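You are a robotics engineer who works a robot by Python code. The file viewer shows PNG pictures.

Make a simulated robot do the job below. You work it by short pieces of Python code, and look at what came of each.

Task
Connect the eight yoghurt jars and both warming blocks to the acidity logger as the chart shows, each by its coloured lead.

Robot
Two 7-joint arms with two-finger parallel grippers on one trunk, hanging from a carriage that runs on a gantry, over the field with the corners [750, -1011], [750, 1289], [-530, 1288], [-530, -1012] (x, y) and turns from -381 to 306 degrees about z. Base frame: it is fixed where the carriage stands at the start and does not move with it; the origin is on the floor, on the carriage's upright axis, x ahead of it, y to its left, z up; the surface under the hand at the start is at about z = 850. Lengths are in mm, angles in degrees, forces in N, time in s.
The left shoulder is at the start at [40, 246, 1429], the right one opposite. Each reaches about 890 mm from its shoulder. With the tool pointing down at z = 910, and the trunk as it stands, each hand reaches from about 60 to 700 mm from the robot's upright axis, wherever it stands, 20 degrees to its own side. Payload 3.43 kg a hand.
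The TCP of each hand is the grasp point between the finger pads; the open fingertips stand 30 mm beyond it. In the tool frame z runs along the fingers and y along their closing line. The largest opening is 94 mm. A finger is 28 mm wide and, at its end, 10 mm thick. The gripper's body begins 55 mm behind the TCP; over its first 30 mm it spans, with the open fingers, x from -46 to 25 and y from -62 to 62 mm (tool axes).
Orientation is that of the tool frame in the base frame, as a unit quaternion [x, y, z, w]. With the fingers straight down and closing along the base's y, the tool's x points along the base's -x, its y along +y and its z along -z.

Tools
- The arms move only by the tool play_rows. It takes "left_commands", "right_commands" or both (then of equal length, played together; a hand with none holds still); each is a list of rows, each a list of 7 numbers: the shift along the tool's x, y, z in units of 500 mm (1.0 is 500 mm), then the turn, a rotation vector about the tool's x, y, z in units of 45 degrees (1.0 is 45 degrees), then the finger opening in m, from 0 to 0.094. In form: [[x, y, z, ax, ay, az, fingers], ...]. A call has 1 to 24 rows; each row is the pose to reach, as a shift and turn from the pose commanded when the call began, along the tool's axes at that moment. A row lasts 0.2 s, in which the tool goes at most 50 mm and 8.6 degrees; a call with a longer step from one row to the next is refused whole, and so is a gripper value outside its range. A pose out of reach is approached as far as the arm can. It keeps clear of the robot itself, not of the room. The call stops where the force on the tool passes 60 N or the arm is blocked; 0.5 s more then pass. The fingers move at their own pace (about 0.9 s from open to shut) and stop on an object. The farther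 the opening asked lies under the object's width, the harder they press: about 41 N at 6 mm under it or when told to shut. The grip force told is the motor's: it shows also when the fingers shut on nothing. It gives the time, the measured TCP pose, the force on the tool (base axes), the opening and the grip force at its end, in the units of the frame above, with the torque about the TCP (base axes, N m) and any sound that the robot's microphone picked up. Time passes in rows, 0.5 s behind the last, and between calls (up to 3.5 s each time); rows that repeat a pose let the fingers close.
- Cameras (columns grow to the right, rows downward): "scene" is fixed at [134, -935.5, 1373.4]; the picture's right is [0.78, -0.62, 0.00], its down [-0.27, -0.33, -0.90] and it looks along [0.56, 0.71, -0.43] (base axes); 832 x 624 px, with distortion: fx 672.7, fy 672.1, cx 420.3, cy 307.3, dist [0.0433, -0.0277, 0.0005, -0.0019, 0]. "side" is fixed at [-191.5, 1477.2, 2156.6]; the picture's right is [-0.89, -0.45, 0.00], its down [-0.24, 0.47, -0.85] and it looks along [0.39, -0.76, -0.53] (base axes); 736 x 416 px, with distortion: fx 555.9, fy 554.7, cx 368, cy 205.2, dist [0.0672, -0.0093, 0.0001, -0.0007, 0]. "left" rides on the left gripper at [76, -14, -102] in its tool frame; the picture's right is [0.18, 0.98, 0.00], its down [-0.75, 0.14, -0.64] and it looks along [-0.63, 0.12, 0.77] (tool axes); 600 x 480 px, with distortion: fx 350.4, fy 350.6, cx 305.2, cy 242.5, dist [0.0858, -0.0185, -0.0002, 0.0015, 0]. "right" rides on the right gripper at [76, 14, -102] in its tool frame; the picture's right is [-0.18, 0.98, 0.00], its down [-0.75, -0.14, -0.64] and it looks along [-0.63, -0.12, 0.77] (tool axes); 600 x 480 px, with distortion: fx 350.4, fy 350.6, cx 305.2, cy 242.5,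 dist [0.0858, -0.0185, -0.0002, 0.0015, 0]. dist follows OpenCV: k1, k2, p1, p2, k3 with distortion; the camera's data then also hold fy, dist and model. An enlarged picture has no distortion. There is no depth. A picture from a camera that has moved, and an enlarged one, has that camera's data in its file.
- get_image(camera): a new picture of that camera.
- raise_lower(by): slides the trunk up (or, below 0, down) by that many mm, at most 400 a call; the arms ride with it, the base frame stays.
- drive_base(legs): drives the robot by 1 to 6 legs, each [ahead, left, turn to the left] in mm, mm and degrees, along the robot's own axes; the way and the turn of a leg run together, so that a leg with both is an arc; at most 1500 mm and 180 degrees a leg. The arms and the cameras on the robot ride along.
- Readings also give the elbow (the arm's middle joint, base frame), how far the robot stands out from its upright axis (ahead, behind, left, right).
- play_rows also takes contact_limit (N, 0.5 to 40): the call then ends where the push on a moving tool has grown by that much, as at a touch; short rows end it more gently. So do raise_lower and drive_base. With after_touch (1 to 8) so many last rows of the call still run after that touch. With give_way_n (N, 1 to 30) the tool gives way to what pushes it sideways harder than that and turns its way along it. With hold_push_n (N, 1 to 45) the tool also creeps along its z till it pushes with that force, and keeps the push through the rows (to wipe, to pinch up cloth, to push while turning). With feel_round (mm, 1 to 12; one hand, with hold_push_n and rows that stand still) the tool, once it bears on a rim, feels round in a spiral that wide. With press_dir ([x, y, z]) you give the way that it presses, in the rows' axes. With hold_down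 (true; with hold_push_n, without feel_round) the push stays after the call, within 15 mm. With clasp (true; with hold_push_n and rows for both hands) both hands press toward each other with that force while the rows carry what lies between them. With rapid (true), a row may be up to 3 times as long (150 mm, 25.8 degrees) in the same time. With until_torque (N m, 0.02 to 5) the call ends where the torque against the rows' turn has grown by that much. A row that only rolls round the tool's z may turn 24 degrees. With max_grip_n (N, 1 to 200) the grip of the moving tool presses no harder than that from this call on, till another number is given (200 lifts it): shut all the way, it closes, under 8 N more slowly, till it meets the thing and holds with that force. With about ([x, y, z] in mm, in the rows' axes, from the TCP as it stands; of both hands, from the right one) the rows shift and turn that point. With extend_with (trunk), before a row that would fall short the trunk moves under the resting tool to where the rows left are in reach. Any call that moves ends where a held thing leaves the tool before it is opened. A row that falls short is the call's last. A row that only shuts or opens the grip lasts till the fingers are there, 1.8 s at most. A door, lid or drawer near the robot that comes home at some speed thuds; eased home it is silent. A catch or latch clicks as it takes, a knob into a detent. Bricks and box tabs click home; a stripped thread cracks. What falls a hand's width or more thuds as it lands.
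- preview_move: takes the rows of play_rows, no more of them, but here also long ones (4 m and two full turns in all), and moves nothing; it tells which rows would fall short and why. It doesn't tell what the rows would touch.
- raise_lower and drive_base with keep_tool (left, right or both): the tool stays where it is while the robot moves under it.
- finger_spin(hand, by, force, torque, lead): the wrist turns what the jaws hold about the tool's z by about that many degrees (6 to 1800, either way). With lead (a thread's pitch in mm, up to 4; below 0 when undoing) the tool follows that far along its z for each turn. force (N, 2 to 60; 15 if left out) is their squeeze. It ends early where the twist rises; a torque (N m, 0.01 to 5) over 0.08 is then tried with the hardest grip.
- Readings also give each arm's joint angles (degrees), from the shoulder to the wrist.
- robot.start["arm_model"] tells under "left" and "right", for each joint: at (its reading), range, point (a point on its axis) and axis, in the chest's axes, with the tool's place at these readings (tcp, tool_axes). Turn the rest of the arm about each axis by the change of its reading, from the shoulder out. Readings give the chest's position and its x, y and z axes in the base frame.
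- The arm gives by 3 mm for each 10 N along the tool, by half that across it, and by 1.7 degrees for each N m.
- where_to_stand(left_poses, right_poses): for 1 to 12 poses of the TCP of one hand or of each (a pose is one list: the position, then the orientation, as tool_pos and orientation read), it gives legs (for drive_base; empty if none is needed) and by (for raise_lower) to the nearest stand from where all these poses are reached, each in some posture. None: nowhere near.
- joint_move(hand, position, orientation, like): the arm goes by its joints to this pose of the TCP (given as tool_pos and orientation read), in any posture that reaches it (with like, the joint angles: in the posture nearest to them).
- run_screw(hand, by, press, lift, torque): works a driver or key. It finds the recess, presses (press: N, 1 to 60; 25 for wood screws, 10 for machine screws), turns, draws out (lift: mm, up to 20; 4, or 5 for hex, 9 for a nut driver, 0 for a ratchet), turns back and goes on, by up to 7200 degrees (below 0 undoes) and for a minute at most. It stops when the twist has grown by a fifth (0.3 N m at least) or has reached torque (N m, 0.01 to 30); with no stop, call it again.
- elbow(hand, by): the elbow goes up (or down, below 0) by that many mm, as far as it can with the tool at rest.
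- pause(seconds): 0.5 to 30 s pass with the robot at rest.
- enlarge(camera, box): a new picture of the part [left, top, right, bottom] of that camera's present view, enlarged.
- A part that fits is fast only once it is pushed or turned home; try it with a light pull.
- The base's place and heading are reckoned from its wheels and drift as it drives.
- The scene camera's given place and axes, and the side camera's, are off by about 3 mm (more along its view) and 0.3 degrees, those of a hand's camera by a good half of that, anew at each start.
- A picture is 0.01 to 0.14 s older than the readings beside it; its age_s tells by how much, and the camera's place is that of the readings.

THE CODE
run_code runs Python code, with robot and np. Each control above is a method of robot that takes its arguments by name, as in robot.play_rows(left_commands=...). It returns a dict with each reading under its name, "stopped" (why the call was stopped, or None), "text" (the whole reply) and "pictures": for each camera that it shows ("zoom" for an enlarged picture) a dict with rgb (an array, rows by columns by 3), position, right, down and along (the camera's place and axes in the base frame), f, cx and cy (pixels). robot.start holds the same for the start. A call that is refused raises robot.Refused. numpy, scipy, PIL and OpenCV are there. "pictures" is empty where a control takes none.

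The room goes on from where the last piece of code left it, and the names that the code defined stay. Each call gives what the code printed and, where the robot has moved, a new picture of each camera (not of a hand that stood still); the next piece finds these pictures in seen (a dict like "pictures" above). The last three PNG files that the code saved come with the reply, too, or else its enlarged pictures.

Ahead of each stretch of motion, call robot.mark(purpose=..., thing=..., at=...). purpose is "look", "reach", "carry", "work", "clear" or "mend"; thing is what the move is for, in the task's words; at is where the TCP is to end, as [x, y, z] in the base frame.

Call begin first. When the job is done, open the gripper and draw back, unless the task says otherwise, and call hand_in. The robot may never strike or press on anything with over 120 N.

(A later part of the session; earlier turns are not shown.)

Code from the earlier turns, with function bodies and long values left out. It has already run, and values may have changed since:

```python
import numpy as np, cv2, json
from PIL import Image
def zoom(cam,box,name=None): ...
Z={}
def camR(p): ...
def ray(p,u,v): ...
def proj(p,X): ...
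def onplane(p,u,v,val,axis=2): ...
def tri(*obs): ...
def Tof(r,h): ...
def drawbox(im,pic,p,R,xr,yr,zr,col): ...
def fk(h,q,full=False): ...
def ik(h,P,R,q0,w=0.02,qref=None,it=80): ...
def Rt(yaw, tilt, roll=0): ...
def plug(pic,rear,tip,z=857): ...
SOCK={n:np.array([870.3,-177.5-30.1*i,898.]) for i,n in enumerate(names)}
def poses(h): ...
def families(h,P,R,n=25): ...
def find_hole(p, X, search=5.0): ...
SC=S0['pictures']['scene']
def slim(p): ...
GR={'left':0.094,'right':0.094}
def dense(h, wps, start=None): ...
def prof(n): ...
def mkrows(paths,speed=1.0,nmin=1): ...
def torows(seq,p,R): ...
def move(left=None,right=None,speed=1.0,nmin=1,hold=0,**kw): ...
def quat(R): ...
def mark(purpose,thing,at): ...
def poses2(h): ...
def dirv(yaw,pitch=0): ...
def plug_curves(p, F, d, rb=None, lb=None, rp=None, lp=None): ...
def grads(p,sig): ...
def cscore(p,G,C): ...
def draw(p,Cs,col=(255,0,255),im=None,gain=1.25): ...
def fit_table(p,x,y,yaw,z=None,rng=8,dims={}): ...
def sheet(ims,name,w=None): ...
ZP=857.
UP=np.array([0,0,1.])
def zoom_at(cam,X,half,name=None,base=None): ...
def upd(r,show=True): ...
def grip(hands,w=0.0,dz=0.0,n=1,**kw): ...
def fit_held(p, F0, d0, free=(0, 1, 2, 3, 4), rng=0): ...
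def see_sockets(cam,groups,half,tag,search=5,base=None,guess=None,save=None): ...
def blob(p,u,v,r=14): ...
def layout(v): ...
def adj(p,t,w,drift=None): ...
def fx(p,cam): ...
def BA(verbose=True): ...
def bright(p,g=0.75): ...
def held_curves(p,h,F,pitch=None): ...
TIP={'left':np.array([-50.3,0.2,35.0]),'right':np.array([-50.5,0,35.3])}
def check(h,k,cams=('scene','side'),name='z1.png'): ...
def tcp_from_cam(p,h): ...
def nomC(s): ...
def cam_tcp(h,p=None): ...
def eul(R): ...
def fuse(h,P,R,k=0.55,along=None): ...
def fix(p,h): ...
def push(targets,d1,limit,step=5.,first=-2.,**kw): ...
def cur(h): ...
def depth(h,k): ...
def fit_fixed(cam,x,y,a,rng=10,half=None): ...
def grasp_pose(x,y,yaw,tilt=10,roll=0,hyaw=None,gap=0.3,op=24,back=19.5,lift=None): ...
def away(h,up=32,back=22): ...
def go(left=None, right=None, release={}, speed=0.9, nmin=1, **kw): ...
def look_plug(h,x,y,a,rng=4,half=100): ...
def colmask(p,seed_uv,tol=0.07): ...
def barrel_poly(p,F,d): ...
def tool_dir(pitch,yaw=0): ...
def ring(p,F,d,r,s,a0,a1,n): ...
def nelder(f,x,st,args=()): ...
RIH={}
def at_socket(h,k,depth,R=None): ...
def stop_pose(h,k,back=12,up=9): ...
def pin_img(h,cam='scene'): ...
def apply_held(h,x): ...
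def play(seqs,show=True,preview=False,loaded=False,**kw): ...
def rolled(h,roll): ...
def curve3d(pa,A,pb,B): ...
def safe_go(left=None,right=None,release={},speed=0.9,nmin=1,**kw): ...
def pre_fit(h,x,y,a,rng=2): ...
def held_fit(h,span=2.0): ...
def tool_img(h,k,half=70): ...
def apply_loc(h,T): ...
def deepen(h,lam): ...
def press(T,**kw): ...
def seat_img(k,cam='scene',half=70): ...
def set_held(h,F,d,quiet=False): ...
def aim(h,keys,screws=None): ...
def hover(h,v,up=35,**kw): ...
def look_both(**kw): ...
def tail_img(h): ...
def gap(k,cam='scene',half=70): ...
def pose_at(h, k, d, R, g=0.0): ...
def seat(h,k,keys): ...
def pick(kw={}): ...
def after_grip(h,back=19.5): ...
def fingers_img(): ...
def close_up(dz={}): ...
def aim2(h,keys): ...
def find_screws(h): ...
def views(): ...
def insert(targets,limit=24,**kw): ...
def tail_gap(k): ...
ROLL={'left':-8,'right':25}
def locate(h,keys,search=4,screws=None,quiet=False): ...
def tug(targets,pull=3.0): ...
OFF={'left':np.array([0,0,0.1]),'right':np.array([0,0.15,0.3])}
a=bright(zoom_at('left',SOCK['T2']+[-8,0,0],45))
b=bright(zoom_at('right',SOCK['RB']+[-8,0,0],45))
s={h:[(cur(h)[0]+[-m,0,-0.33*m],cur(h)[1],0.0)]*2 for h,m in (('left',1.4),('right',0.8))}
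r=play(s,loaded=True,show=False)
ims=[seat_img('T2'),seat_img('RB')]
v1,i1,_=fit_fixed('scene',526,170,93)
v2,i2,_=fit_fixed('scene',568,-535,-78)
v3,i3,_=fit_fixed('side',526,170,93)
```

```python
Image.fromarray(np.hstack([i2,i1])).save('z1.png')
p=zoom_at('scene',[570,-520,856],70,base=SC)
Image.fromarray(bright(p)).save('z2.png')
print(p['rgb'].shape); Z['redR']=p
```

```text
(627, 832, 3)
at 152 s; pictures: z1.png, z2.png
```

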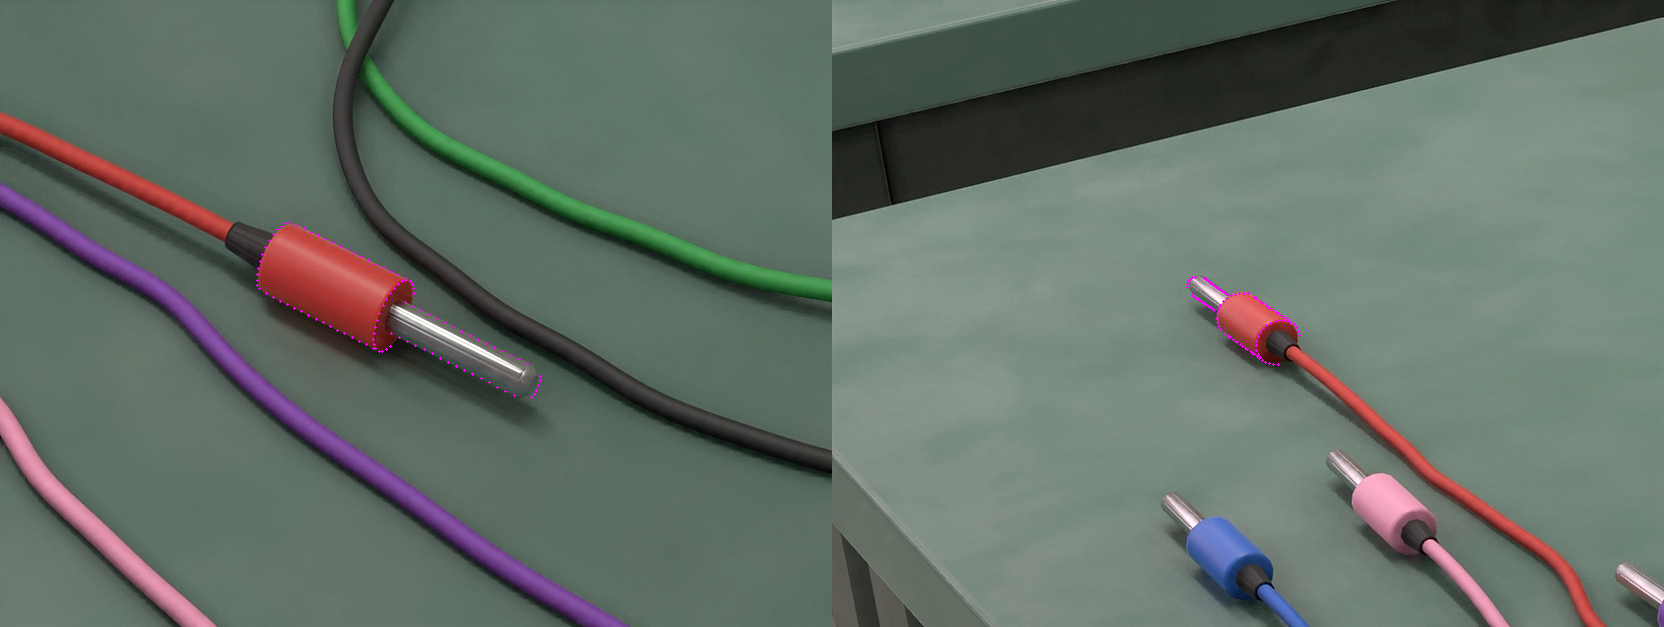

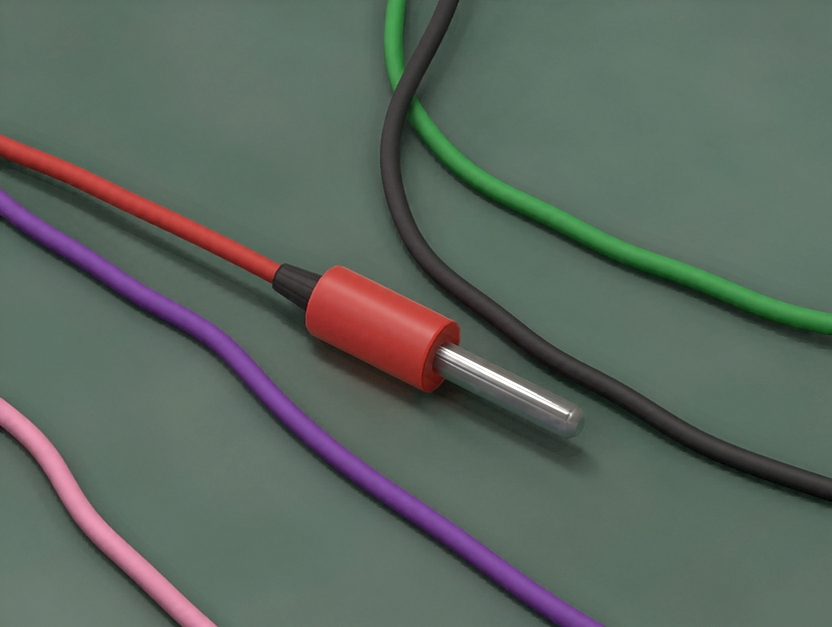

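```python
p=Z['redR'];v=v2
def rel(v,P):
    d=dirv(v[2]);n=np.array([-d[1],d[0],0]);q=P-np.array([v[0],v[1],ZP]);return np.round([q@d,q@n],1)
for name,pts in (('black',[(390,160),(405,225),(440,272),(500,318),(550,356),(620,395)]),('purple',[(120,280),(210,332),(265,390),(330,450),(400,500)])):
    print(name,[rel(v,onplane(p,u,w,852)).tolist() for u,w in pts])
```

```text
black [[-41.0, 47.0], [-28.1, 32.3], [-15.5, 24.9], [0.4, 20.9], [13.1, 17.8], [28.6, 16.7]]
purple [[-62.5, -15.0], [-40.6, -16.3], [-23.7, -22.8], [-5.6, -28.3], [11.1, -31.1]]
at 152 s; pictures: none, as the robot has not moved
```

```python
PLUG={'left':np.array([524.,170.5,93.5]),'right':np.array(v2)}
Pl,Rl=cur('left');Pr,Rr=cur('right')
hl=hover('left',PLUG['left'],tilt=8);hr=hover('right',PLUG['right'],tilt=8)
mark('reach','red lead',hl[0])
L=[(Pl+[-8,0,0]-15*Rl[:,2],Rl),(Pl+[-24,0,0]-40*Rl[:,2],Rl),(np.array([740,-340,990.]),Rt(15,8,0)),(np.array([620,-60,985.]),Rt(55,8,0)),(np.array([540,110,950.]),Rt(85,8,0)),(*hl,0.026)]
Rg=[(Pr+[-12,0,0]-8*Rr[:,2],Rr),(Pr+[-45,0,0]-28*Rr[:,2],Rr),(np.array([730,-705,960.]),Rt(-12,11,14)),(np.array([640,-630,970.]),Rt(-42,8,3)),(np.array([578,-540,945.]),Rt(-70,8,0)),(*hr,0.022)]
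r=safe_go(left=L,right=Rg,release={'left':0.020,'right':0.021})
if r is not None:
    ROLL={'left':0,'right':0};OFF={'left':np.array([0,0,0.1]),'right':np.array([0,0,0.1])}
    look_both()
    Image.fromarray(np.hstack([seat_img('T2'),seat_img('RB')])).save('z2.png')
```

```text
t=157.2 stopped=None
 left: [527.6 149.1 918.4] yaw 93.6 roll 0.0 tilt 7.7 F [0.7, -1.0, -0.7] T [-0.01, -0.01, 0.0] w 26.3 g 0.1 q [-27, -11, 46, 109, -26, -76, 75]
 right: [ 560.1 -510.7  917.2] yaw -76.1 roll 0.2 tilt 7.9 F [0.5, 0.0, -0.7] T [0.02, 0.0, -0.01] w 21.0 g 0.0 q [-17, 31, -32, 112, -54, -80, 170] 
   left measured-aim [2.7 1.7 1.2]
   right measured-aim [1.9 0.1 0.7]
left plug [524.6 170.6  91.7] was [524.  170.5  93.5]
right plug [ 565.6 -528.8  -76.7] was [ 564.4 -532.1  -76.5]
at 157 s; pictures: scene, right, left, side, z1.png, z2.png
```

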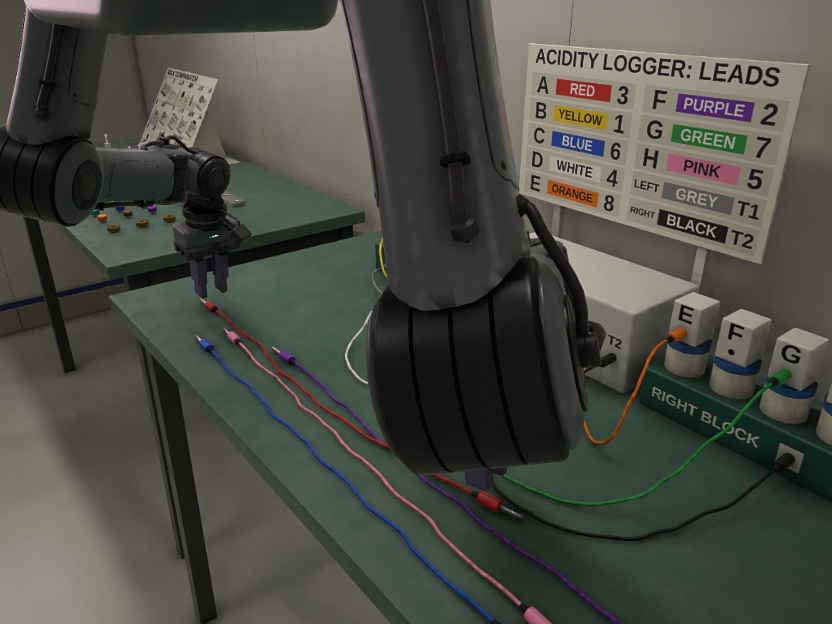

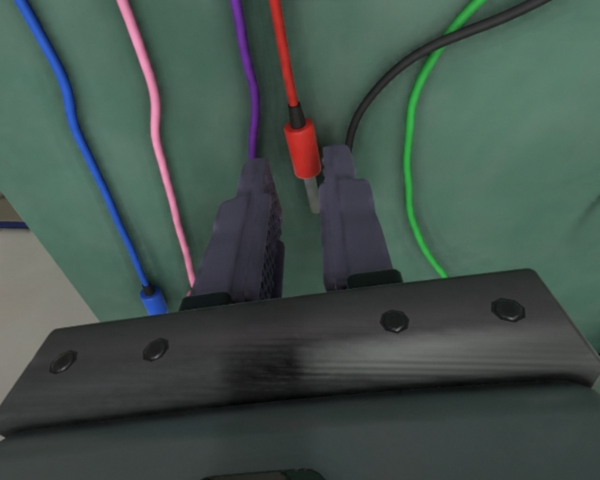

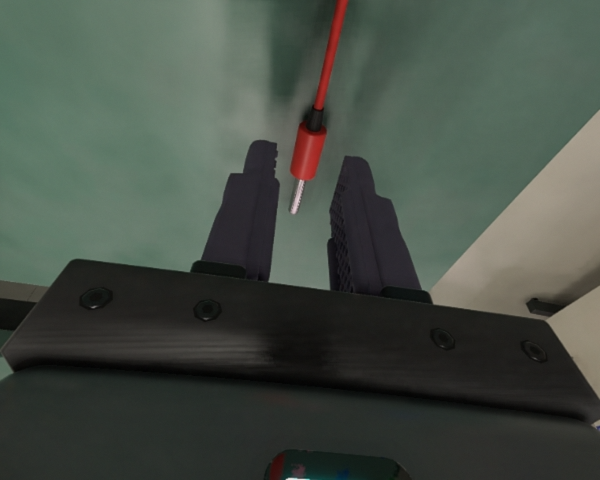

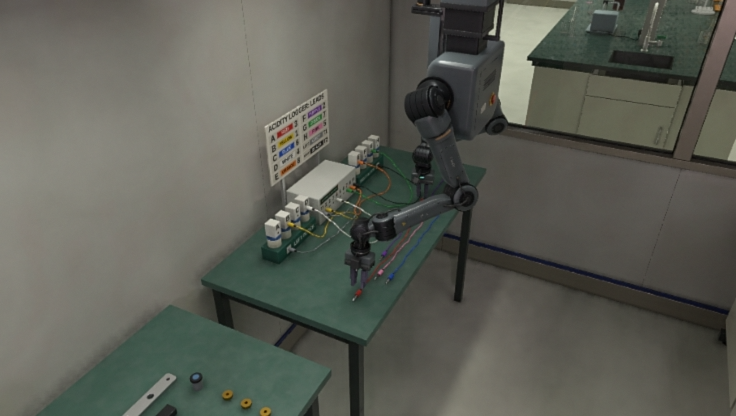

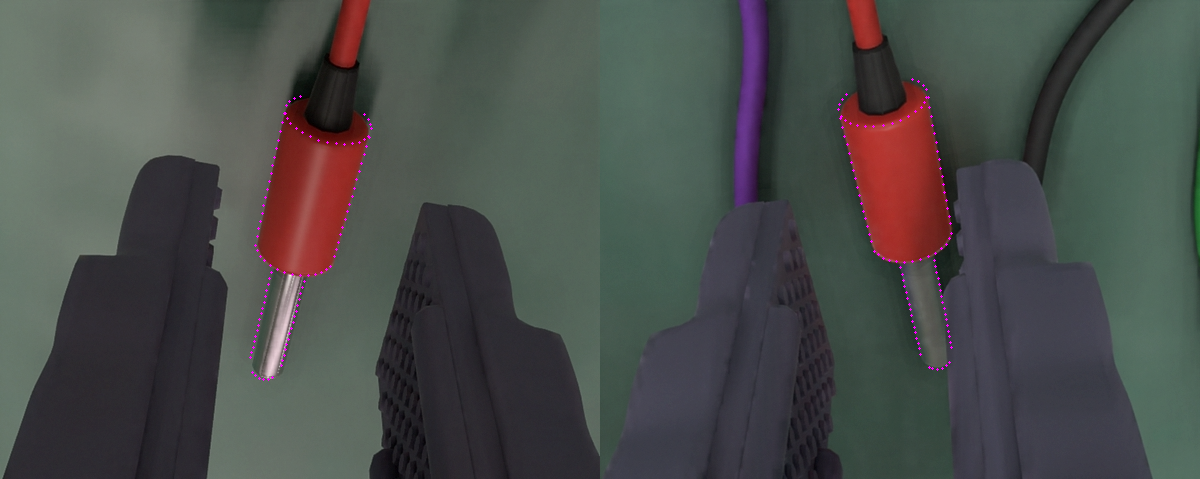

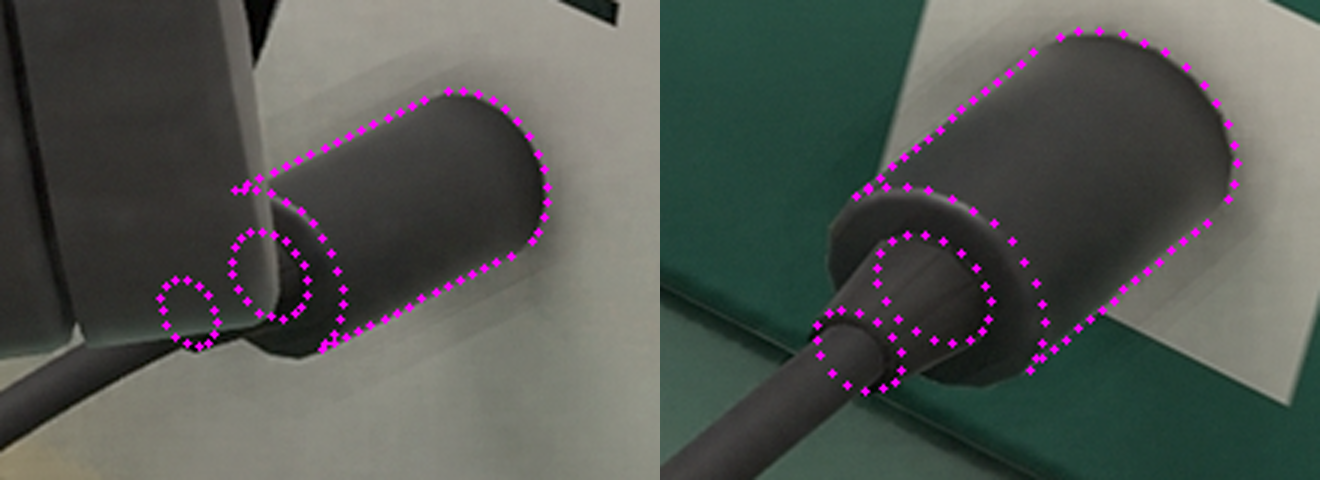

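```python
mark('reach','red lead',grasp_pose(*PLUG['left'],tilt=8,gap=0,back=20)[0])
ok=pick({'right':{'op':18,'roll':-2}})
print(ok); fingers_img()
```

```text
t=159.6 stopped=stopped in row 7 (right hand): the force on the tool changed by as much as was asked; the commanded pose now lies on the row's line, as far along as the tool got
 left: [526.3 146.7 881.8] yaw 91.4 roll -0.2 tilt 8.0 F [-0.1, -0.2, -0.3] T [0.02, -0.03, -0.02] w 26.3 g 0.0 q [-29, -6, 40, 102, -21, -70, 74]
 right: [ 560.7 -506.6  884.7] yaw -76.7 roll -1.9 tilt 8.1 F [-0.8, 0.2, 3.1] T [0.02, 0.1, 0.01] w 18.3 g 0.5 q [-16, 30, -36, 106, -37, -78, 156] 
   left measured-aim [ 1.6 -0.3  0.9]
   right measured-aim [-0.1 -0.3  2.4]
stopped early {'left': array([ 1.6, -0.3,  0.9]), 'right': array([-0.1, -0.3,  2.4])}
False
at 160 s; pictures: scene, right, left, side, z2.png
```

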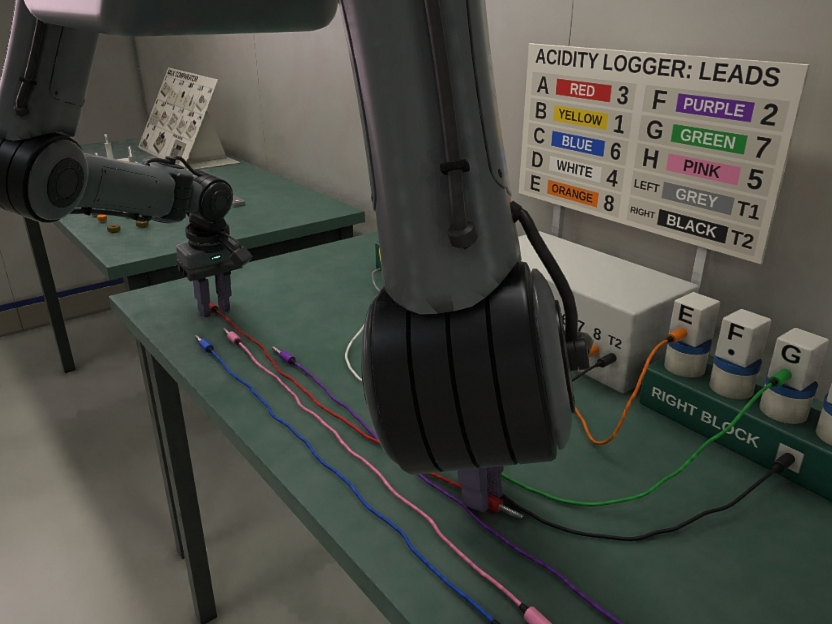

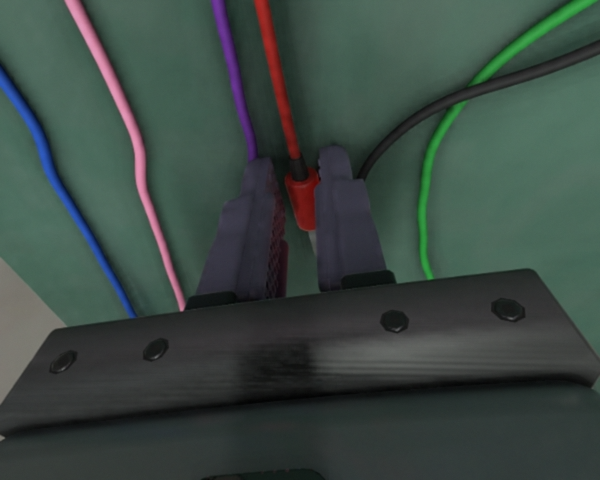

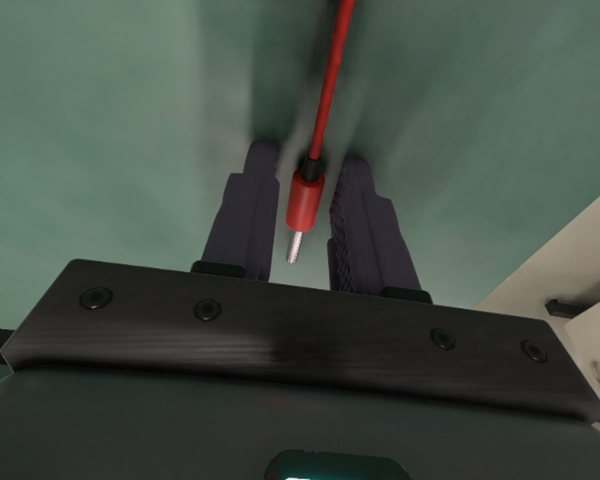

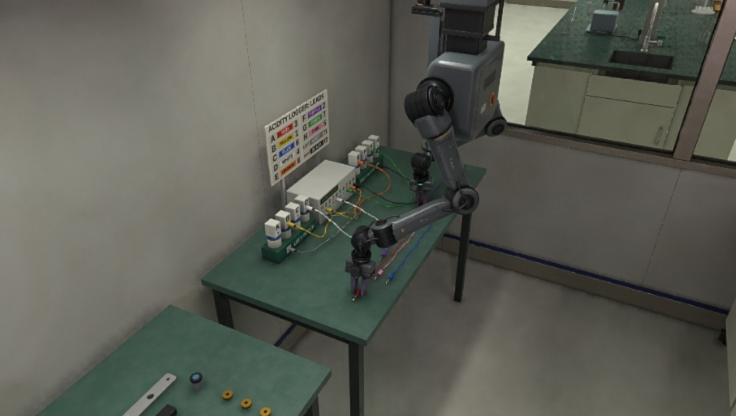

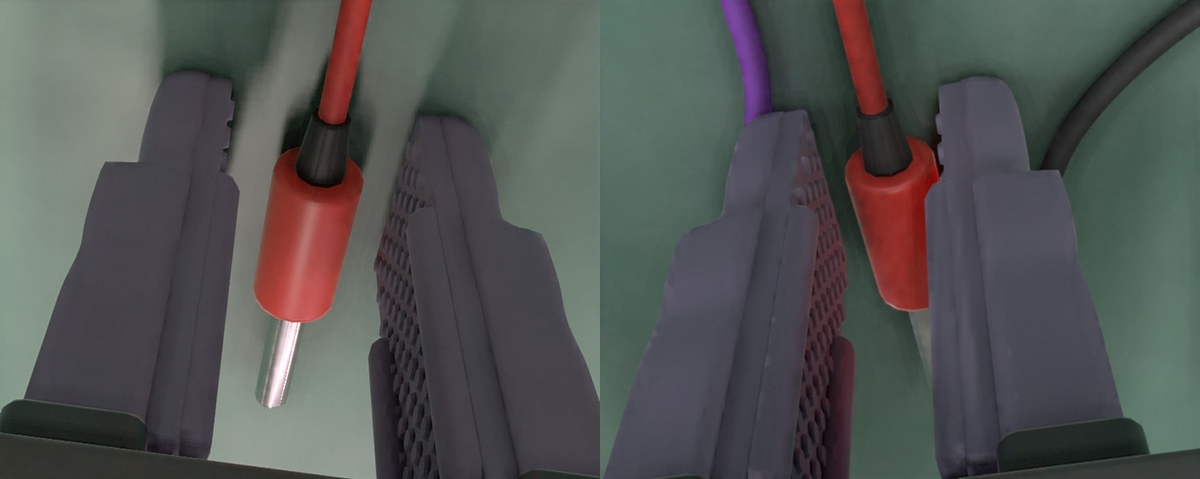

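```python
p=zoom_at('scene',[555,-510,856],50,base=SC);Image.fromarray(bright(p)).save('z1.png')
```

```text
at 160 s; pictures: z1.png
```

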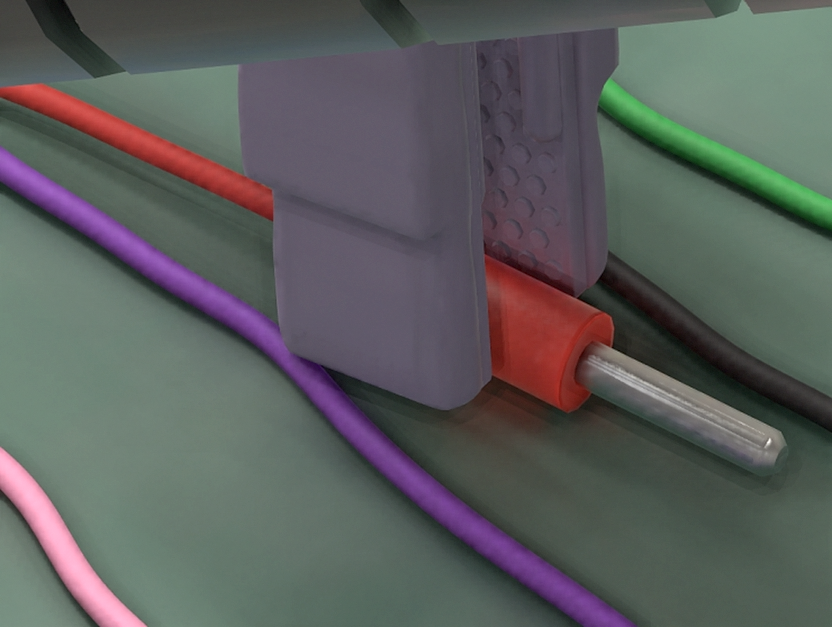

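```python
Pr,Rr=cur('right');d=dirv(PLUG['right'][2]);n=np.array([-d[1],d[0],0]);Pl,Rl=cur('left')
gl=grasp_pose(*PLUG['left'],tilt=8,gap=0,back=20)[0]
Pl2=np.array([Pl[0]-1.0,Pl[1],Pl[2]-0.5])
s={'right':[(Pr+1.5*n,Rr,0.015),(Pr+1.5*n-1.0*UP,Rr,0.015),(Pr+1.5*n-2.0*UP,Rr,0.015),(Pr+1.5*n-2.0*UP,Rr,0.0)],
   'left':[(Pl2,Rl,0.022),(Pl2,Rl,0.019),(Pl2,Rl,0.016),(Pl2,Rl,0.0)]}
r=play(s,show=False);print({h:(r[h+'_width'],r[h+'_force']) for h in PLUG})
sheet([after_grip(h,20) for h in PLUG],'z1.png')
p=zoom_at('scene',[555,-510,856],50,base=SC);Image.fromarray(bright(p)).save('z2.png')
print(TIP,RIH)
```

```text
{'left': (12.2, [0.6, 0.5, 0.4]), 'right': (12.5, [-2.2, -0.4, 7.7])}
left held shift 1.29 pitch -1.32
left tip [-51.6   0.1  33.6] pitch 8.1
left tip [-51.1   0.1  32.9] pitch 8.1
right held shift 0.36 pitch -1.15
right tip [-50.7   0.   34.9] pitch 7.9
right tip [-50.7   0.   34.9] pitch 7.9
{'left': array([-51.1,   0.1,  32.9]), 'right': array([-50.7,   0. ,  34.9])} {'left': array([[-1. ,  0. ,  0.1],
       [ 0. ,  1. ,  0. ],
       [-0.1,  0. , -1. ]]), 'right': array([[-1. ,  0. ,  0.1],
       [ 0. ,  1. ,  0. ],
       [-0.1,  0. , -1. ]])}
at 161 s; pictures: scene, right, left, side, z1.png, z2.png
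```

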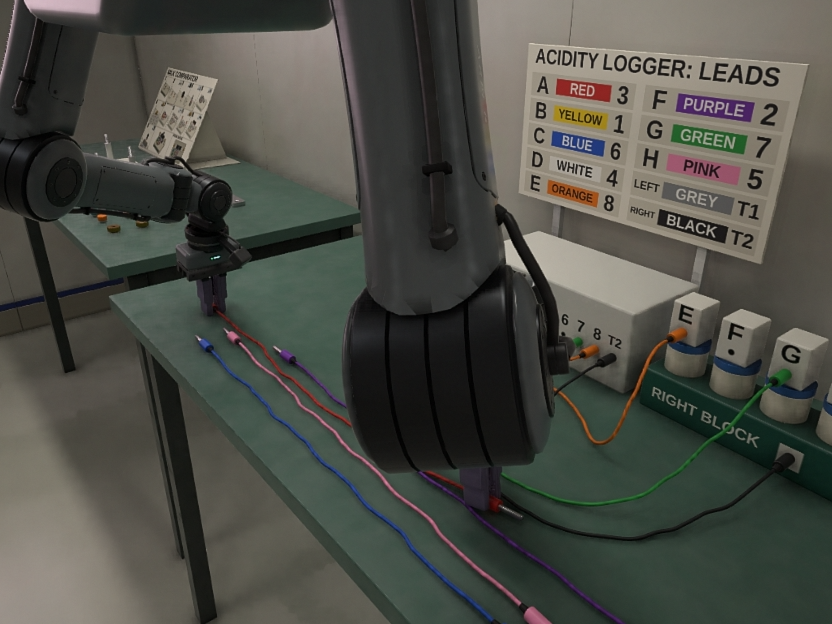

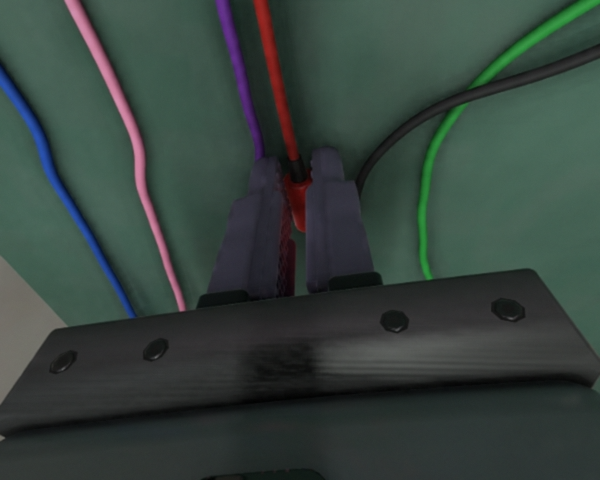

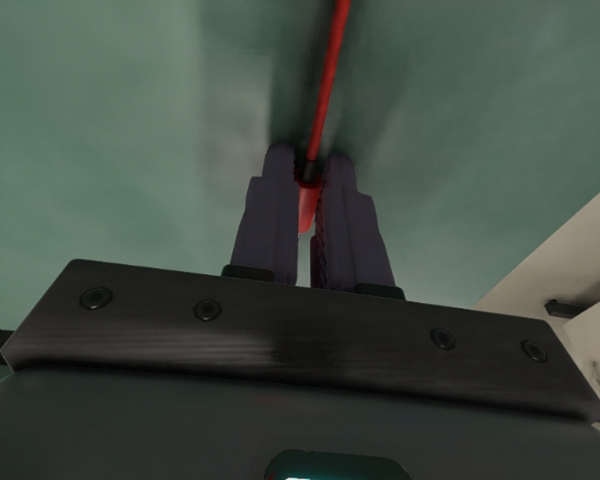

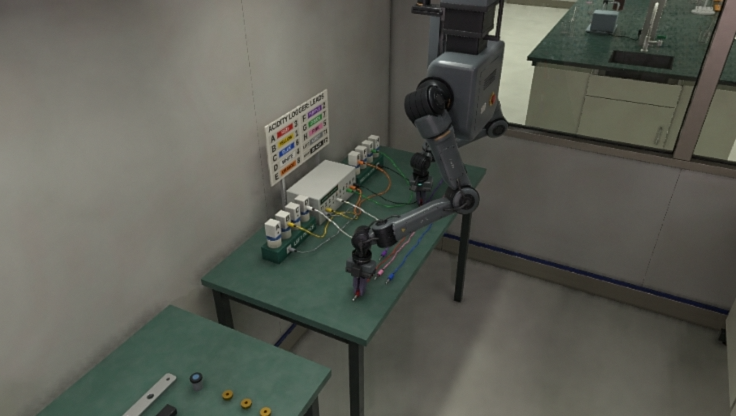

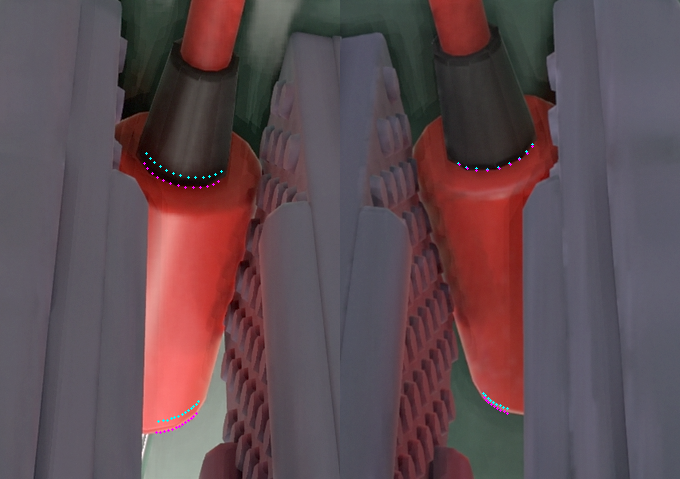

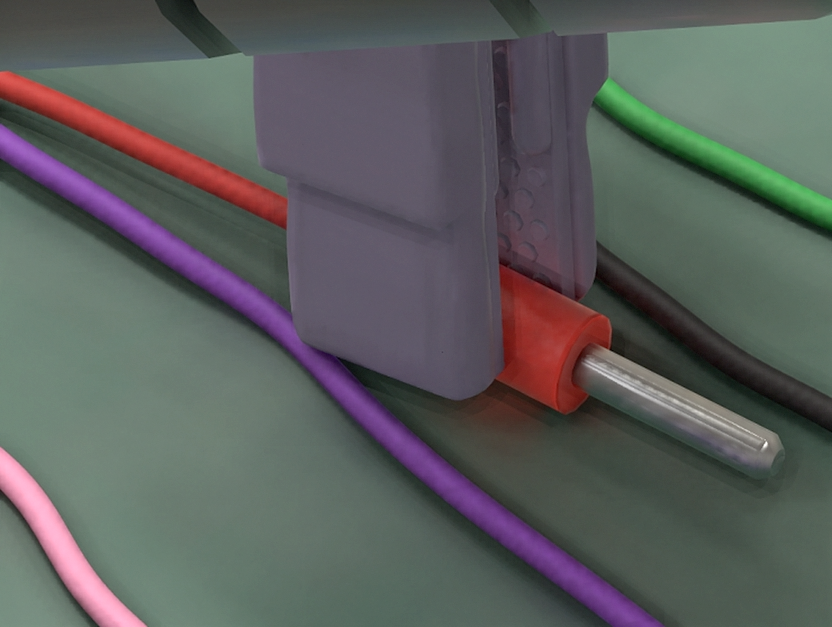

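```python
T={'left':'A','right':'3'}
sl=stop_pose('left','A');sr=stop_pose('right','3')
mark('carry','red lead to jar A and socket 3',sl[0])
Pl,Rl=cur('left');Pr,Rr=cur('right')
L=[(Pl+[0,-2,22],Rl),(np.array([580,138,960.]),Rt(60,8)),(np.array([700,120,1005.]),Rt(22,8)),(sl[0]+[-35,2,4],Rt(3,8)),sl]
Rg=[(Pr+[0,2,24],Rr),(np.array([600,-450,960.]),Rt(-52,8)),(np.array([690,-335,975.]),Rt(-20,8)),(sr[0]+[-35,-5,16],Rt(-3,8)),sr]
r=safe_go(left=L,right=Rg,speed=0.8)
if r is not None:
    IM={'left':aim2('left',['A','C']),'right':aim2('right',['2','3','5'])};views()
```

```text
t=165.3 stopped=None
 left: [ 820.2  107.9 1001. ] yaw 0.3 roll -0.1 tilt 7.7 F [-0.8, -0.2, -0.3] T [0.02, 0.0, -0.01] w 12.2 g 40.9 q [13, 2, 39, 86, -60, -92, 22]
 right: [ 803.1 -267.1  938. ] yaw -0.2 roll 0.0 tilt 8.0 F [0.2, 0.1, -0.4] T [0.01, 0.0, -0.02] w 12.5 g 40.9 q [27, -2, -49, 64, -48, -73, 94] 
   left measured-aim [ 0.   1.5 -2.9]
   right measured-aim [ 0.7 -0.2  0.3]
left screws shifted by [-0.23, 0.81] contrast 3.17
left seen ['C'] hand off by [0.03, 0.94, -1.16, 0.09, 0.09, -0.02]
left held shift -0.01 pitch 0.02
right screws shifted by [0.87, 0.4] contrast 3.03
right seen [] hand off by [0.52, -0.68, -0.33, 0.01, 0.0, 0.01]
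right held shift -0.12 pitch 0.19
at 165 s; pictures: scene, right, left, side, z2.png
```

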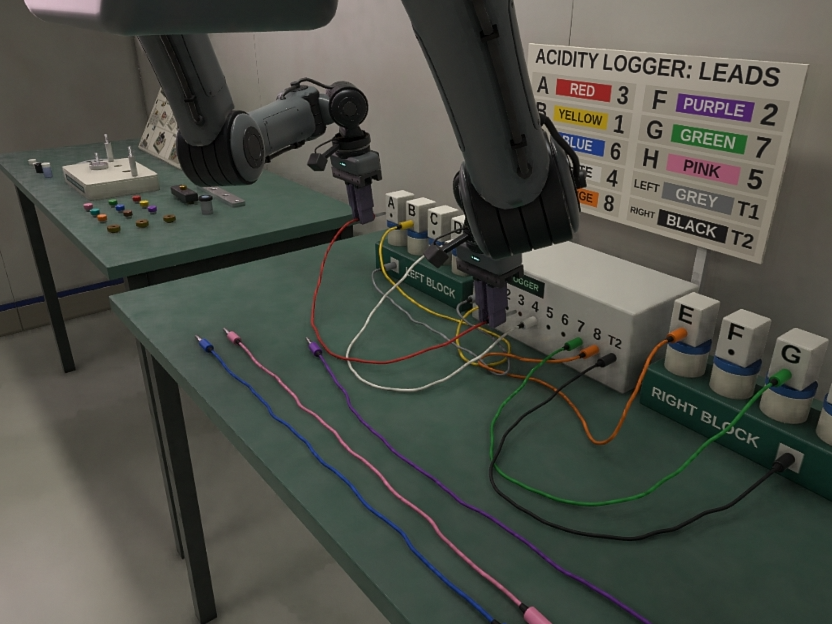

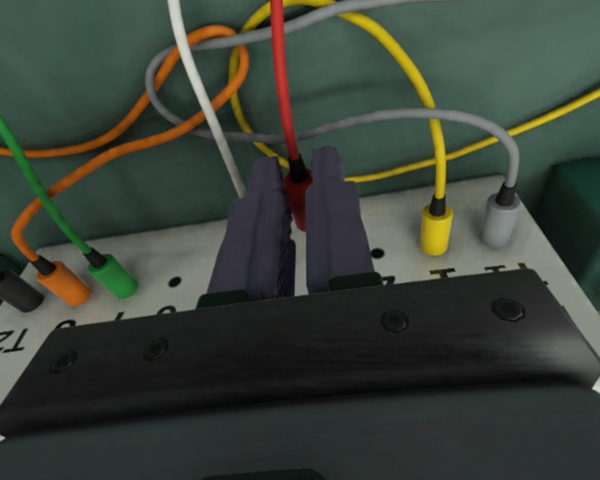

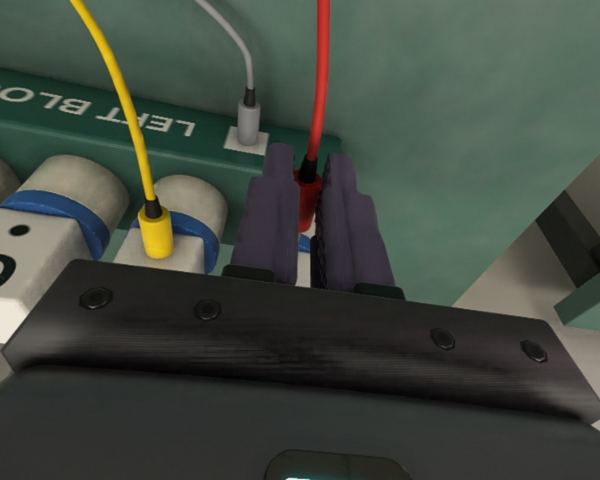

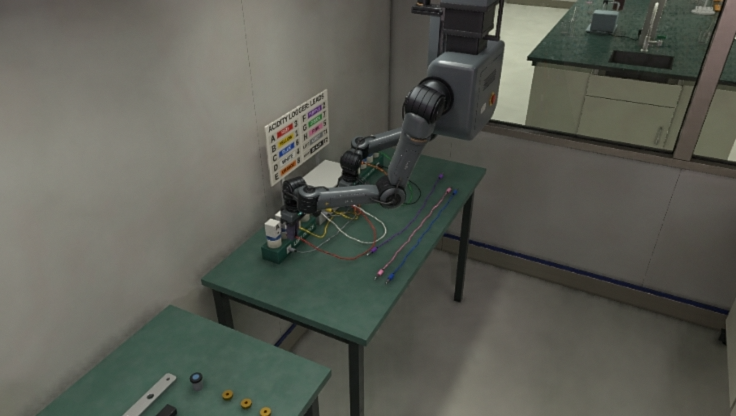

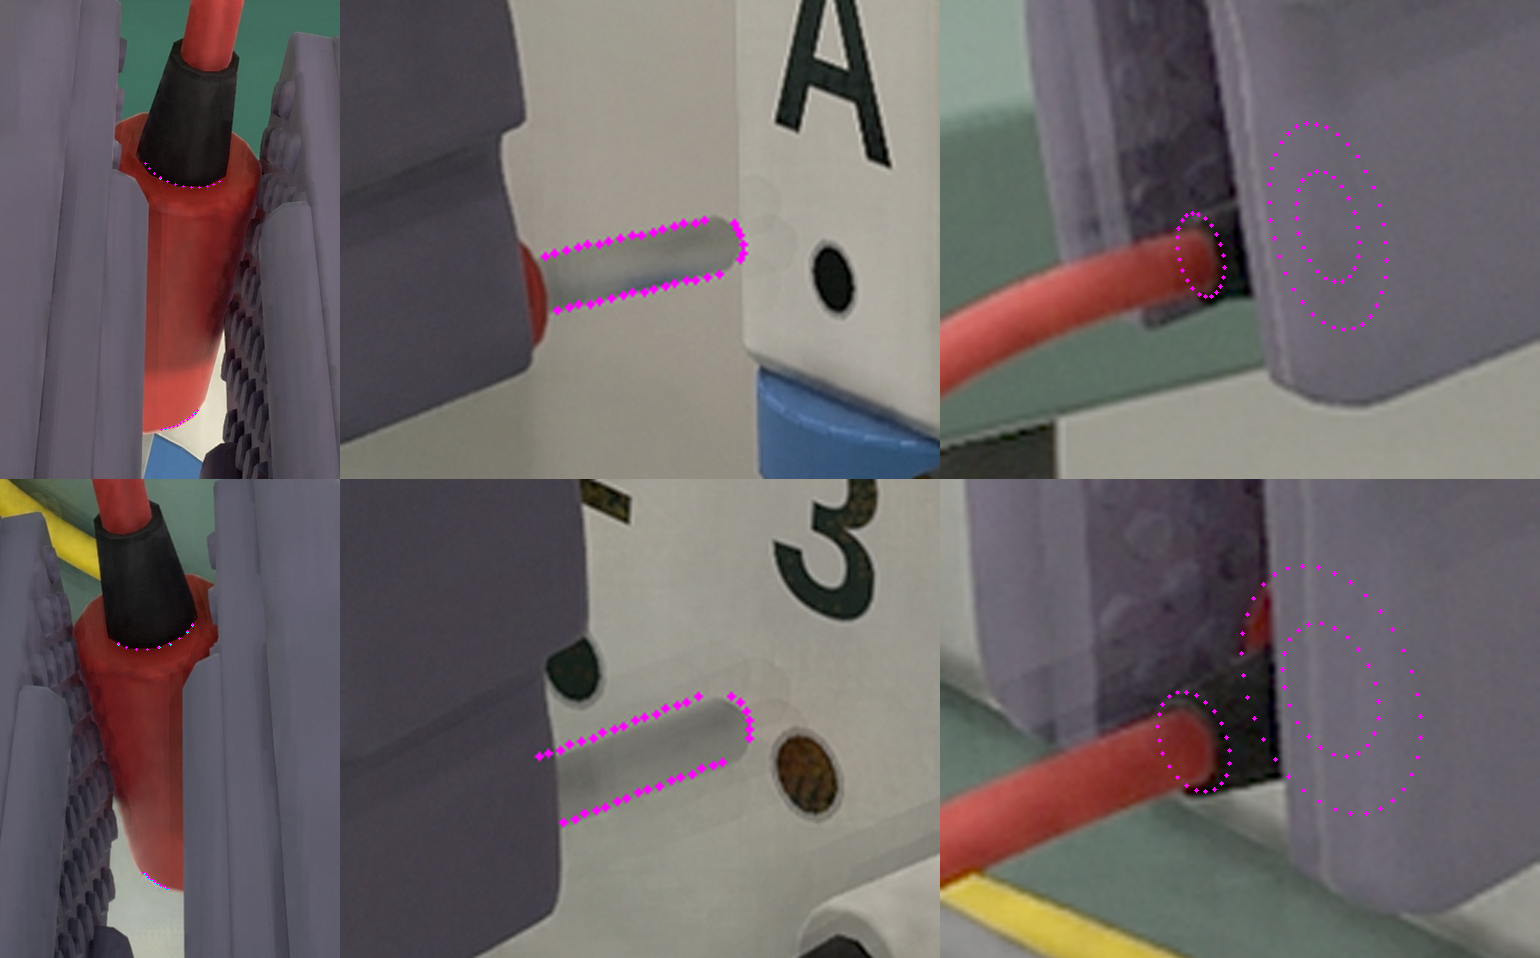

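```python
IM['right']=aim2('right',['6']);deepen('right',0.5);views();print(TIP)
```

```text
right screws shifted by [-0.01, 0.0] contrast 3.01
right seen ['6'] hand off by [-0.21, -0.1, -0.01, 0.02, 0.04, -0.02]
right held shift -0.12 pitch 0.19
right tip [-51.    0.   35.3] pitch 7.9
{'left': array([-51.1,   0.1,  32.9]), 'right': array([-51. ,   0. ,  35.3])}
at 165 s; pictures: z2.png
```

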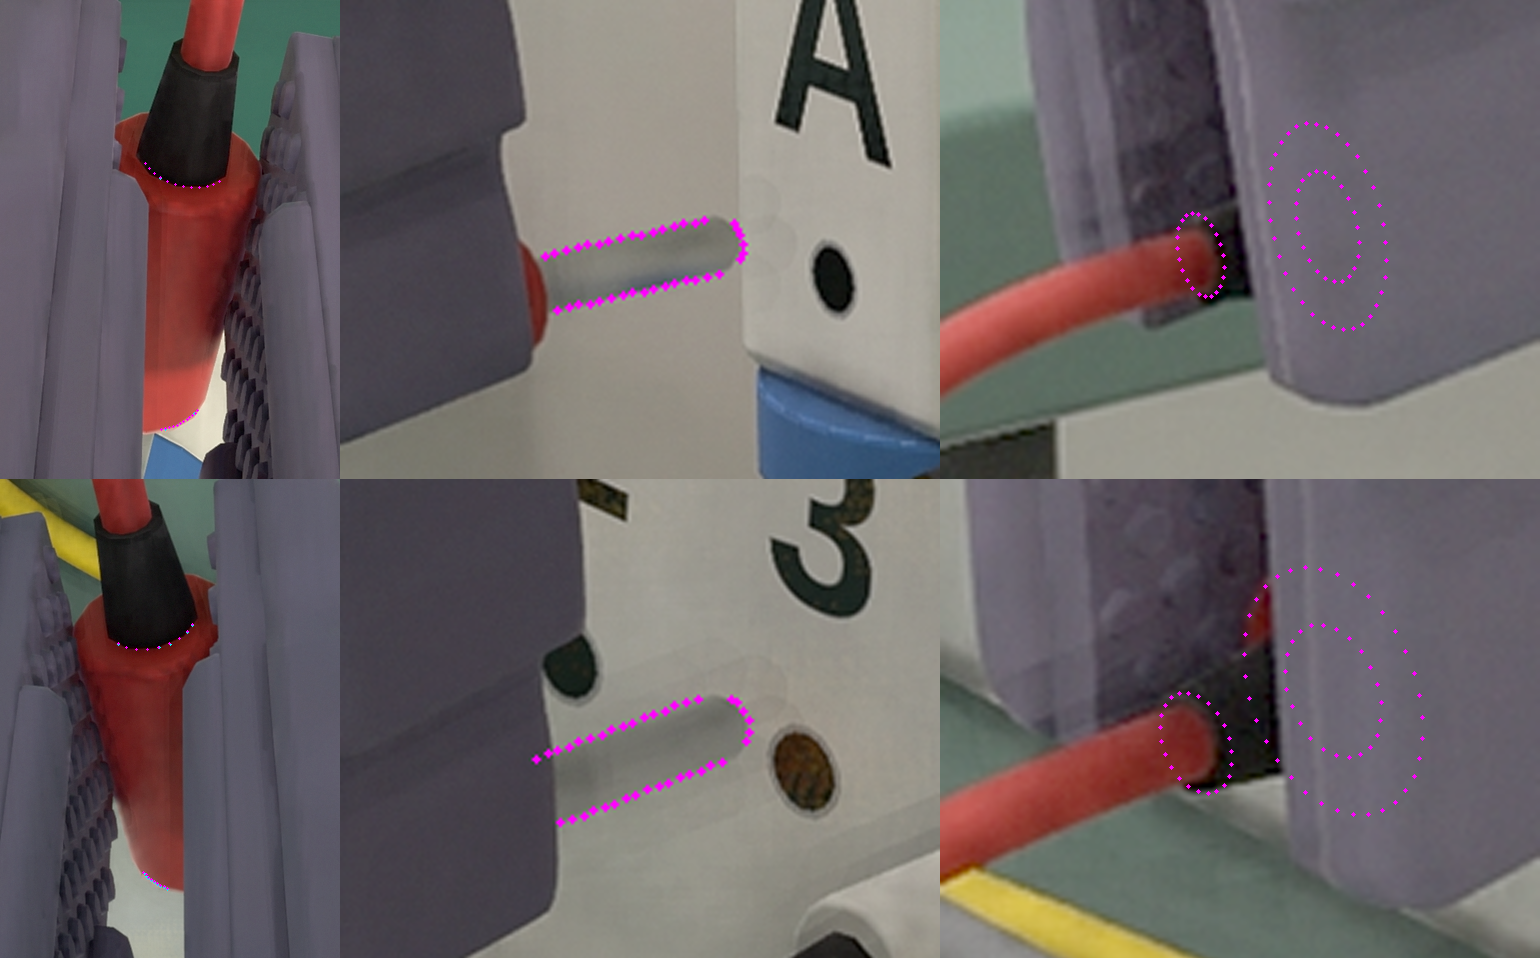

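```python
mark('work','red plugs into jar A and socket 3',at_socket('left','A',30))
ok=press(T);print(ok)
sheet([tail_gap('A'),tail_gap('3')],'z1.png')
ims=[seat('left','A',['C']),seat('right','3',['6'])]
sheet([i for i in ims if i is not None],'z2.png')
```

```text
t=169.3 stopped=None
 left: [861.7 107.6 995. ] yaw 0.2 roll -0.0 tilt 7.7 F [-2.2, -0.3, -1.6] T [0.0, 0.24, -0.03] w 12.2 g 40.9 q [16, 8, 30, 77, -54, -87, 24]
 right: [ 844.7 -266.7  928.8] yaw -0.1 roll 0.0 tilt 7.8 F [-4.3, 0.1, 2.0] T [0.05, 0.08, 0.04] w 12.5 g 41.1 q [33, -5, -49, 52, -43, -67, 88] {'heard': 'snap, snap'}
   left measured-aim [-2.9  0.5 -0.5]
   right measured-aim [-1.5  0.9 -1. ]
  tip-socket left A [28.9  0.7 -0.1]
  tip-socket right 3 [30.4  0.8 -0.4]
  tug left A force [-2.1, -0.1, -1.7] None
  tug right 3 force [5.3, 1.6, -0.6] None
True
A tail gap, dz [-0.56, -1.56] 6.8
3 tail gap, dz [0.12, -1.0] 6.4
left no socket seen
right seen ['6'] hand off by [0.01, 0.04, -0.03, 0.0, 0.0, 0.0]
  seat right 3 gap 0.4 tip-socket [30.2  0.4 -0.4]
at 170 s; pictures: scene, right, left, side, z1.png, z2.png
```

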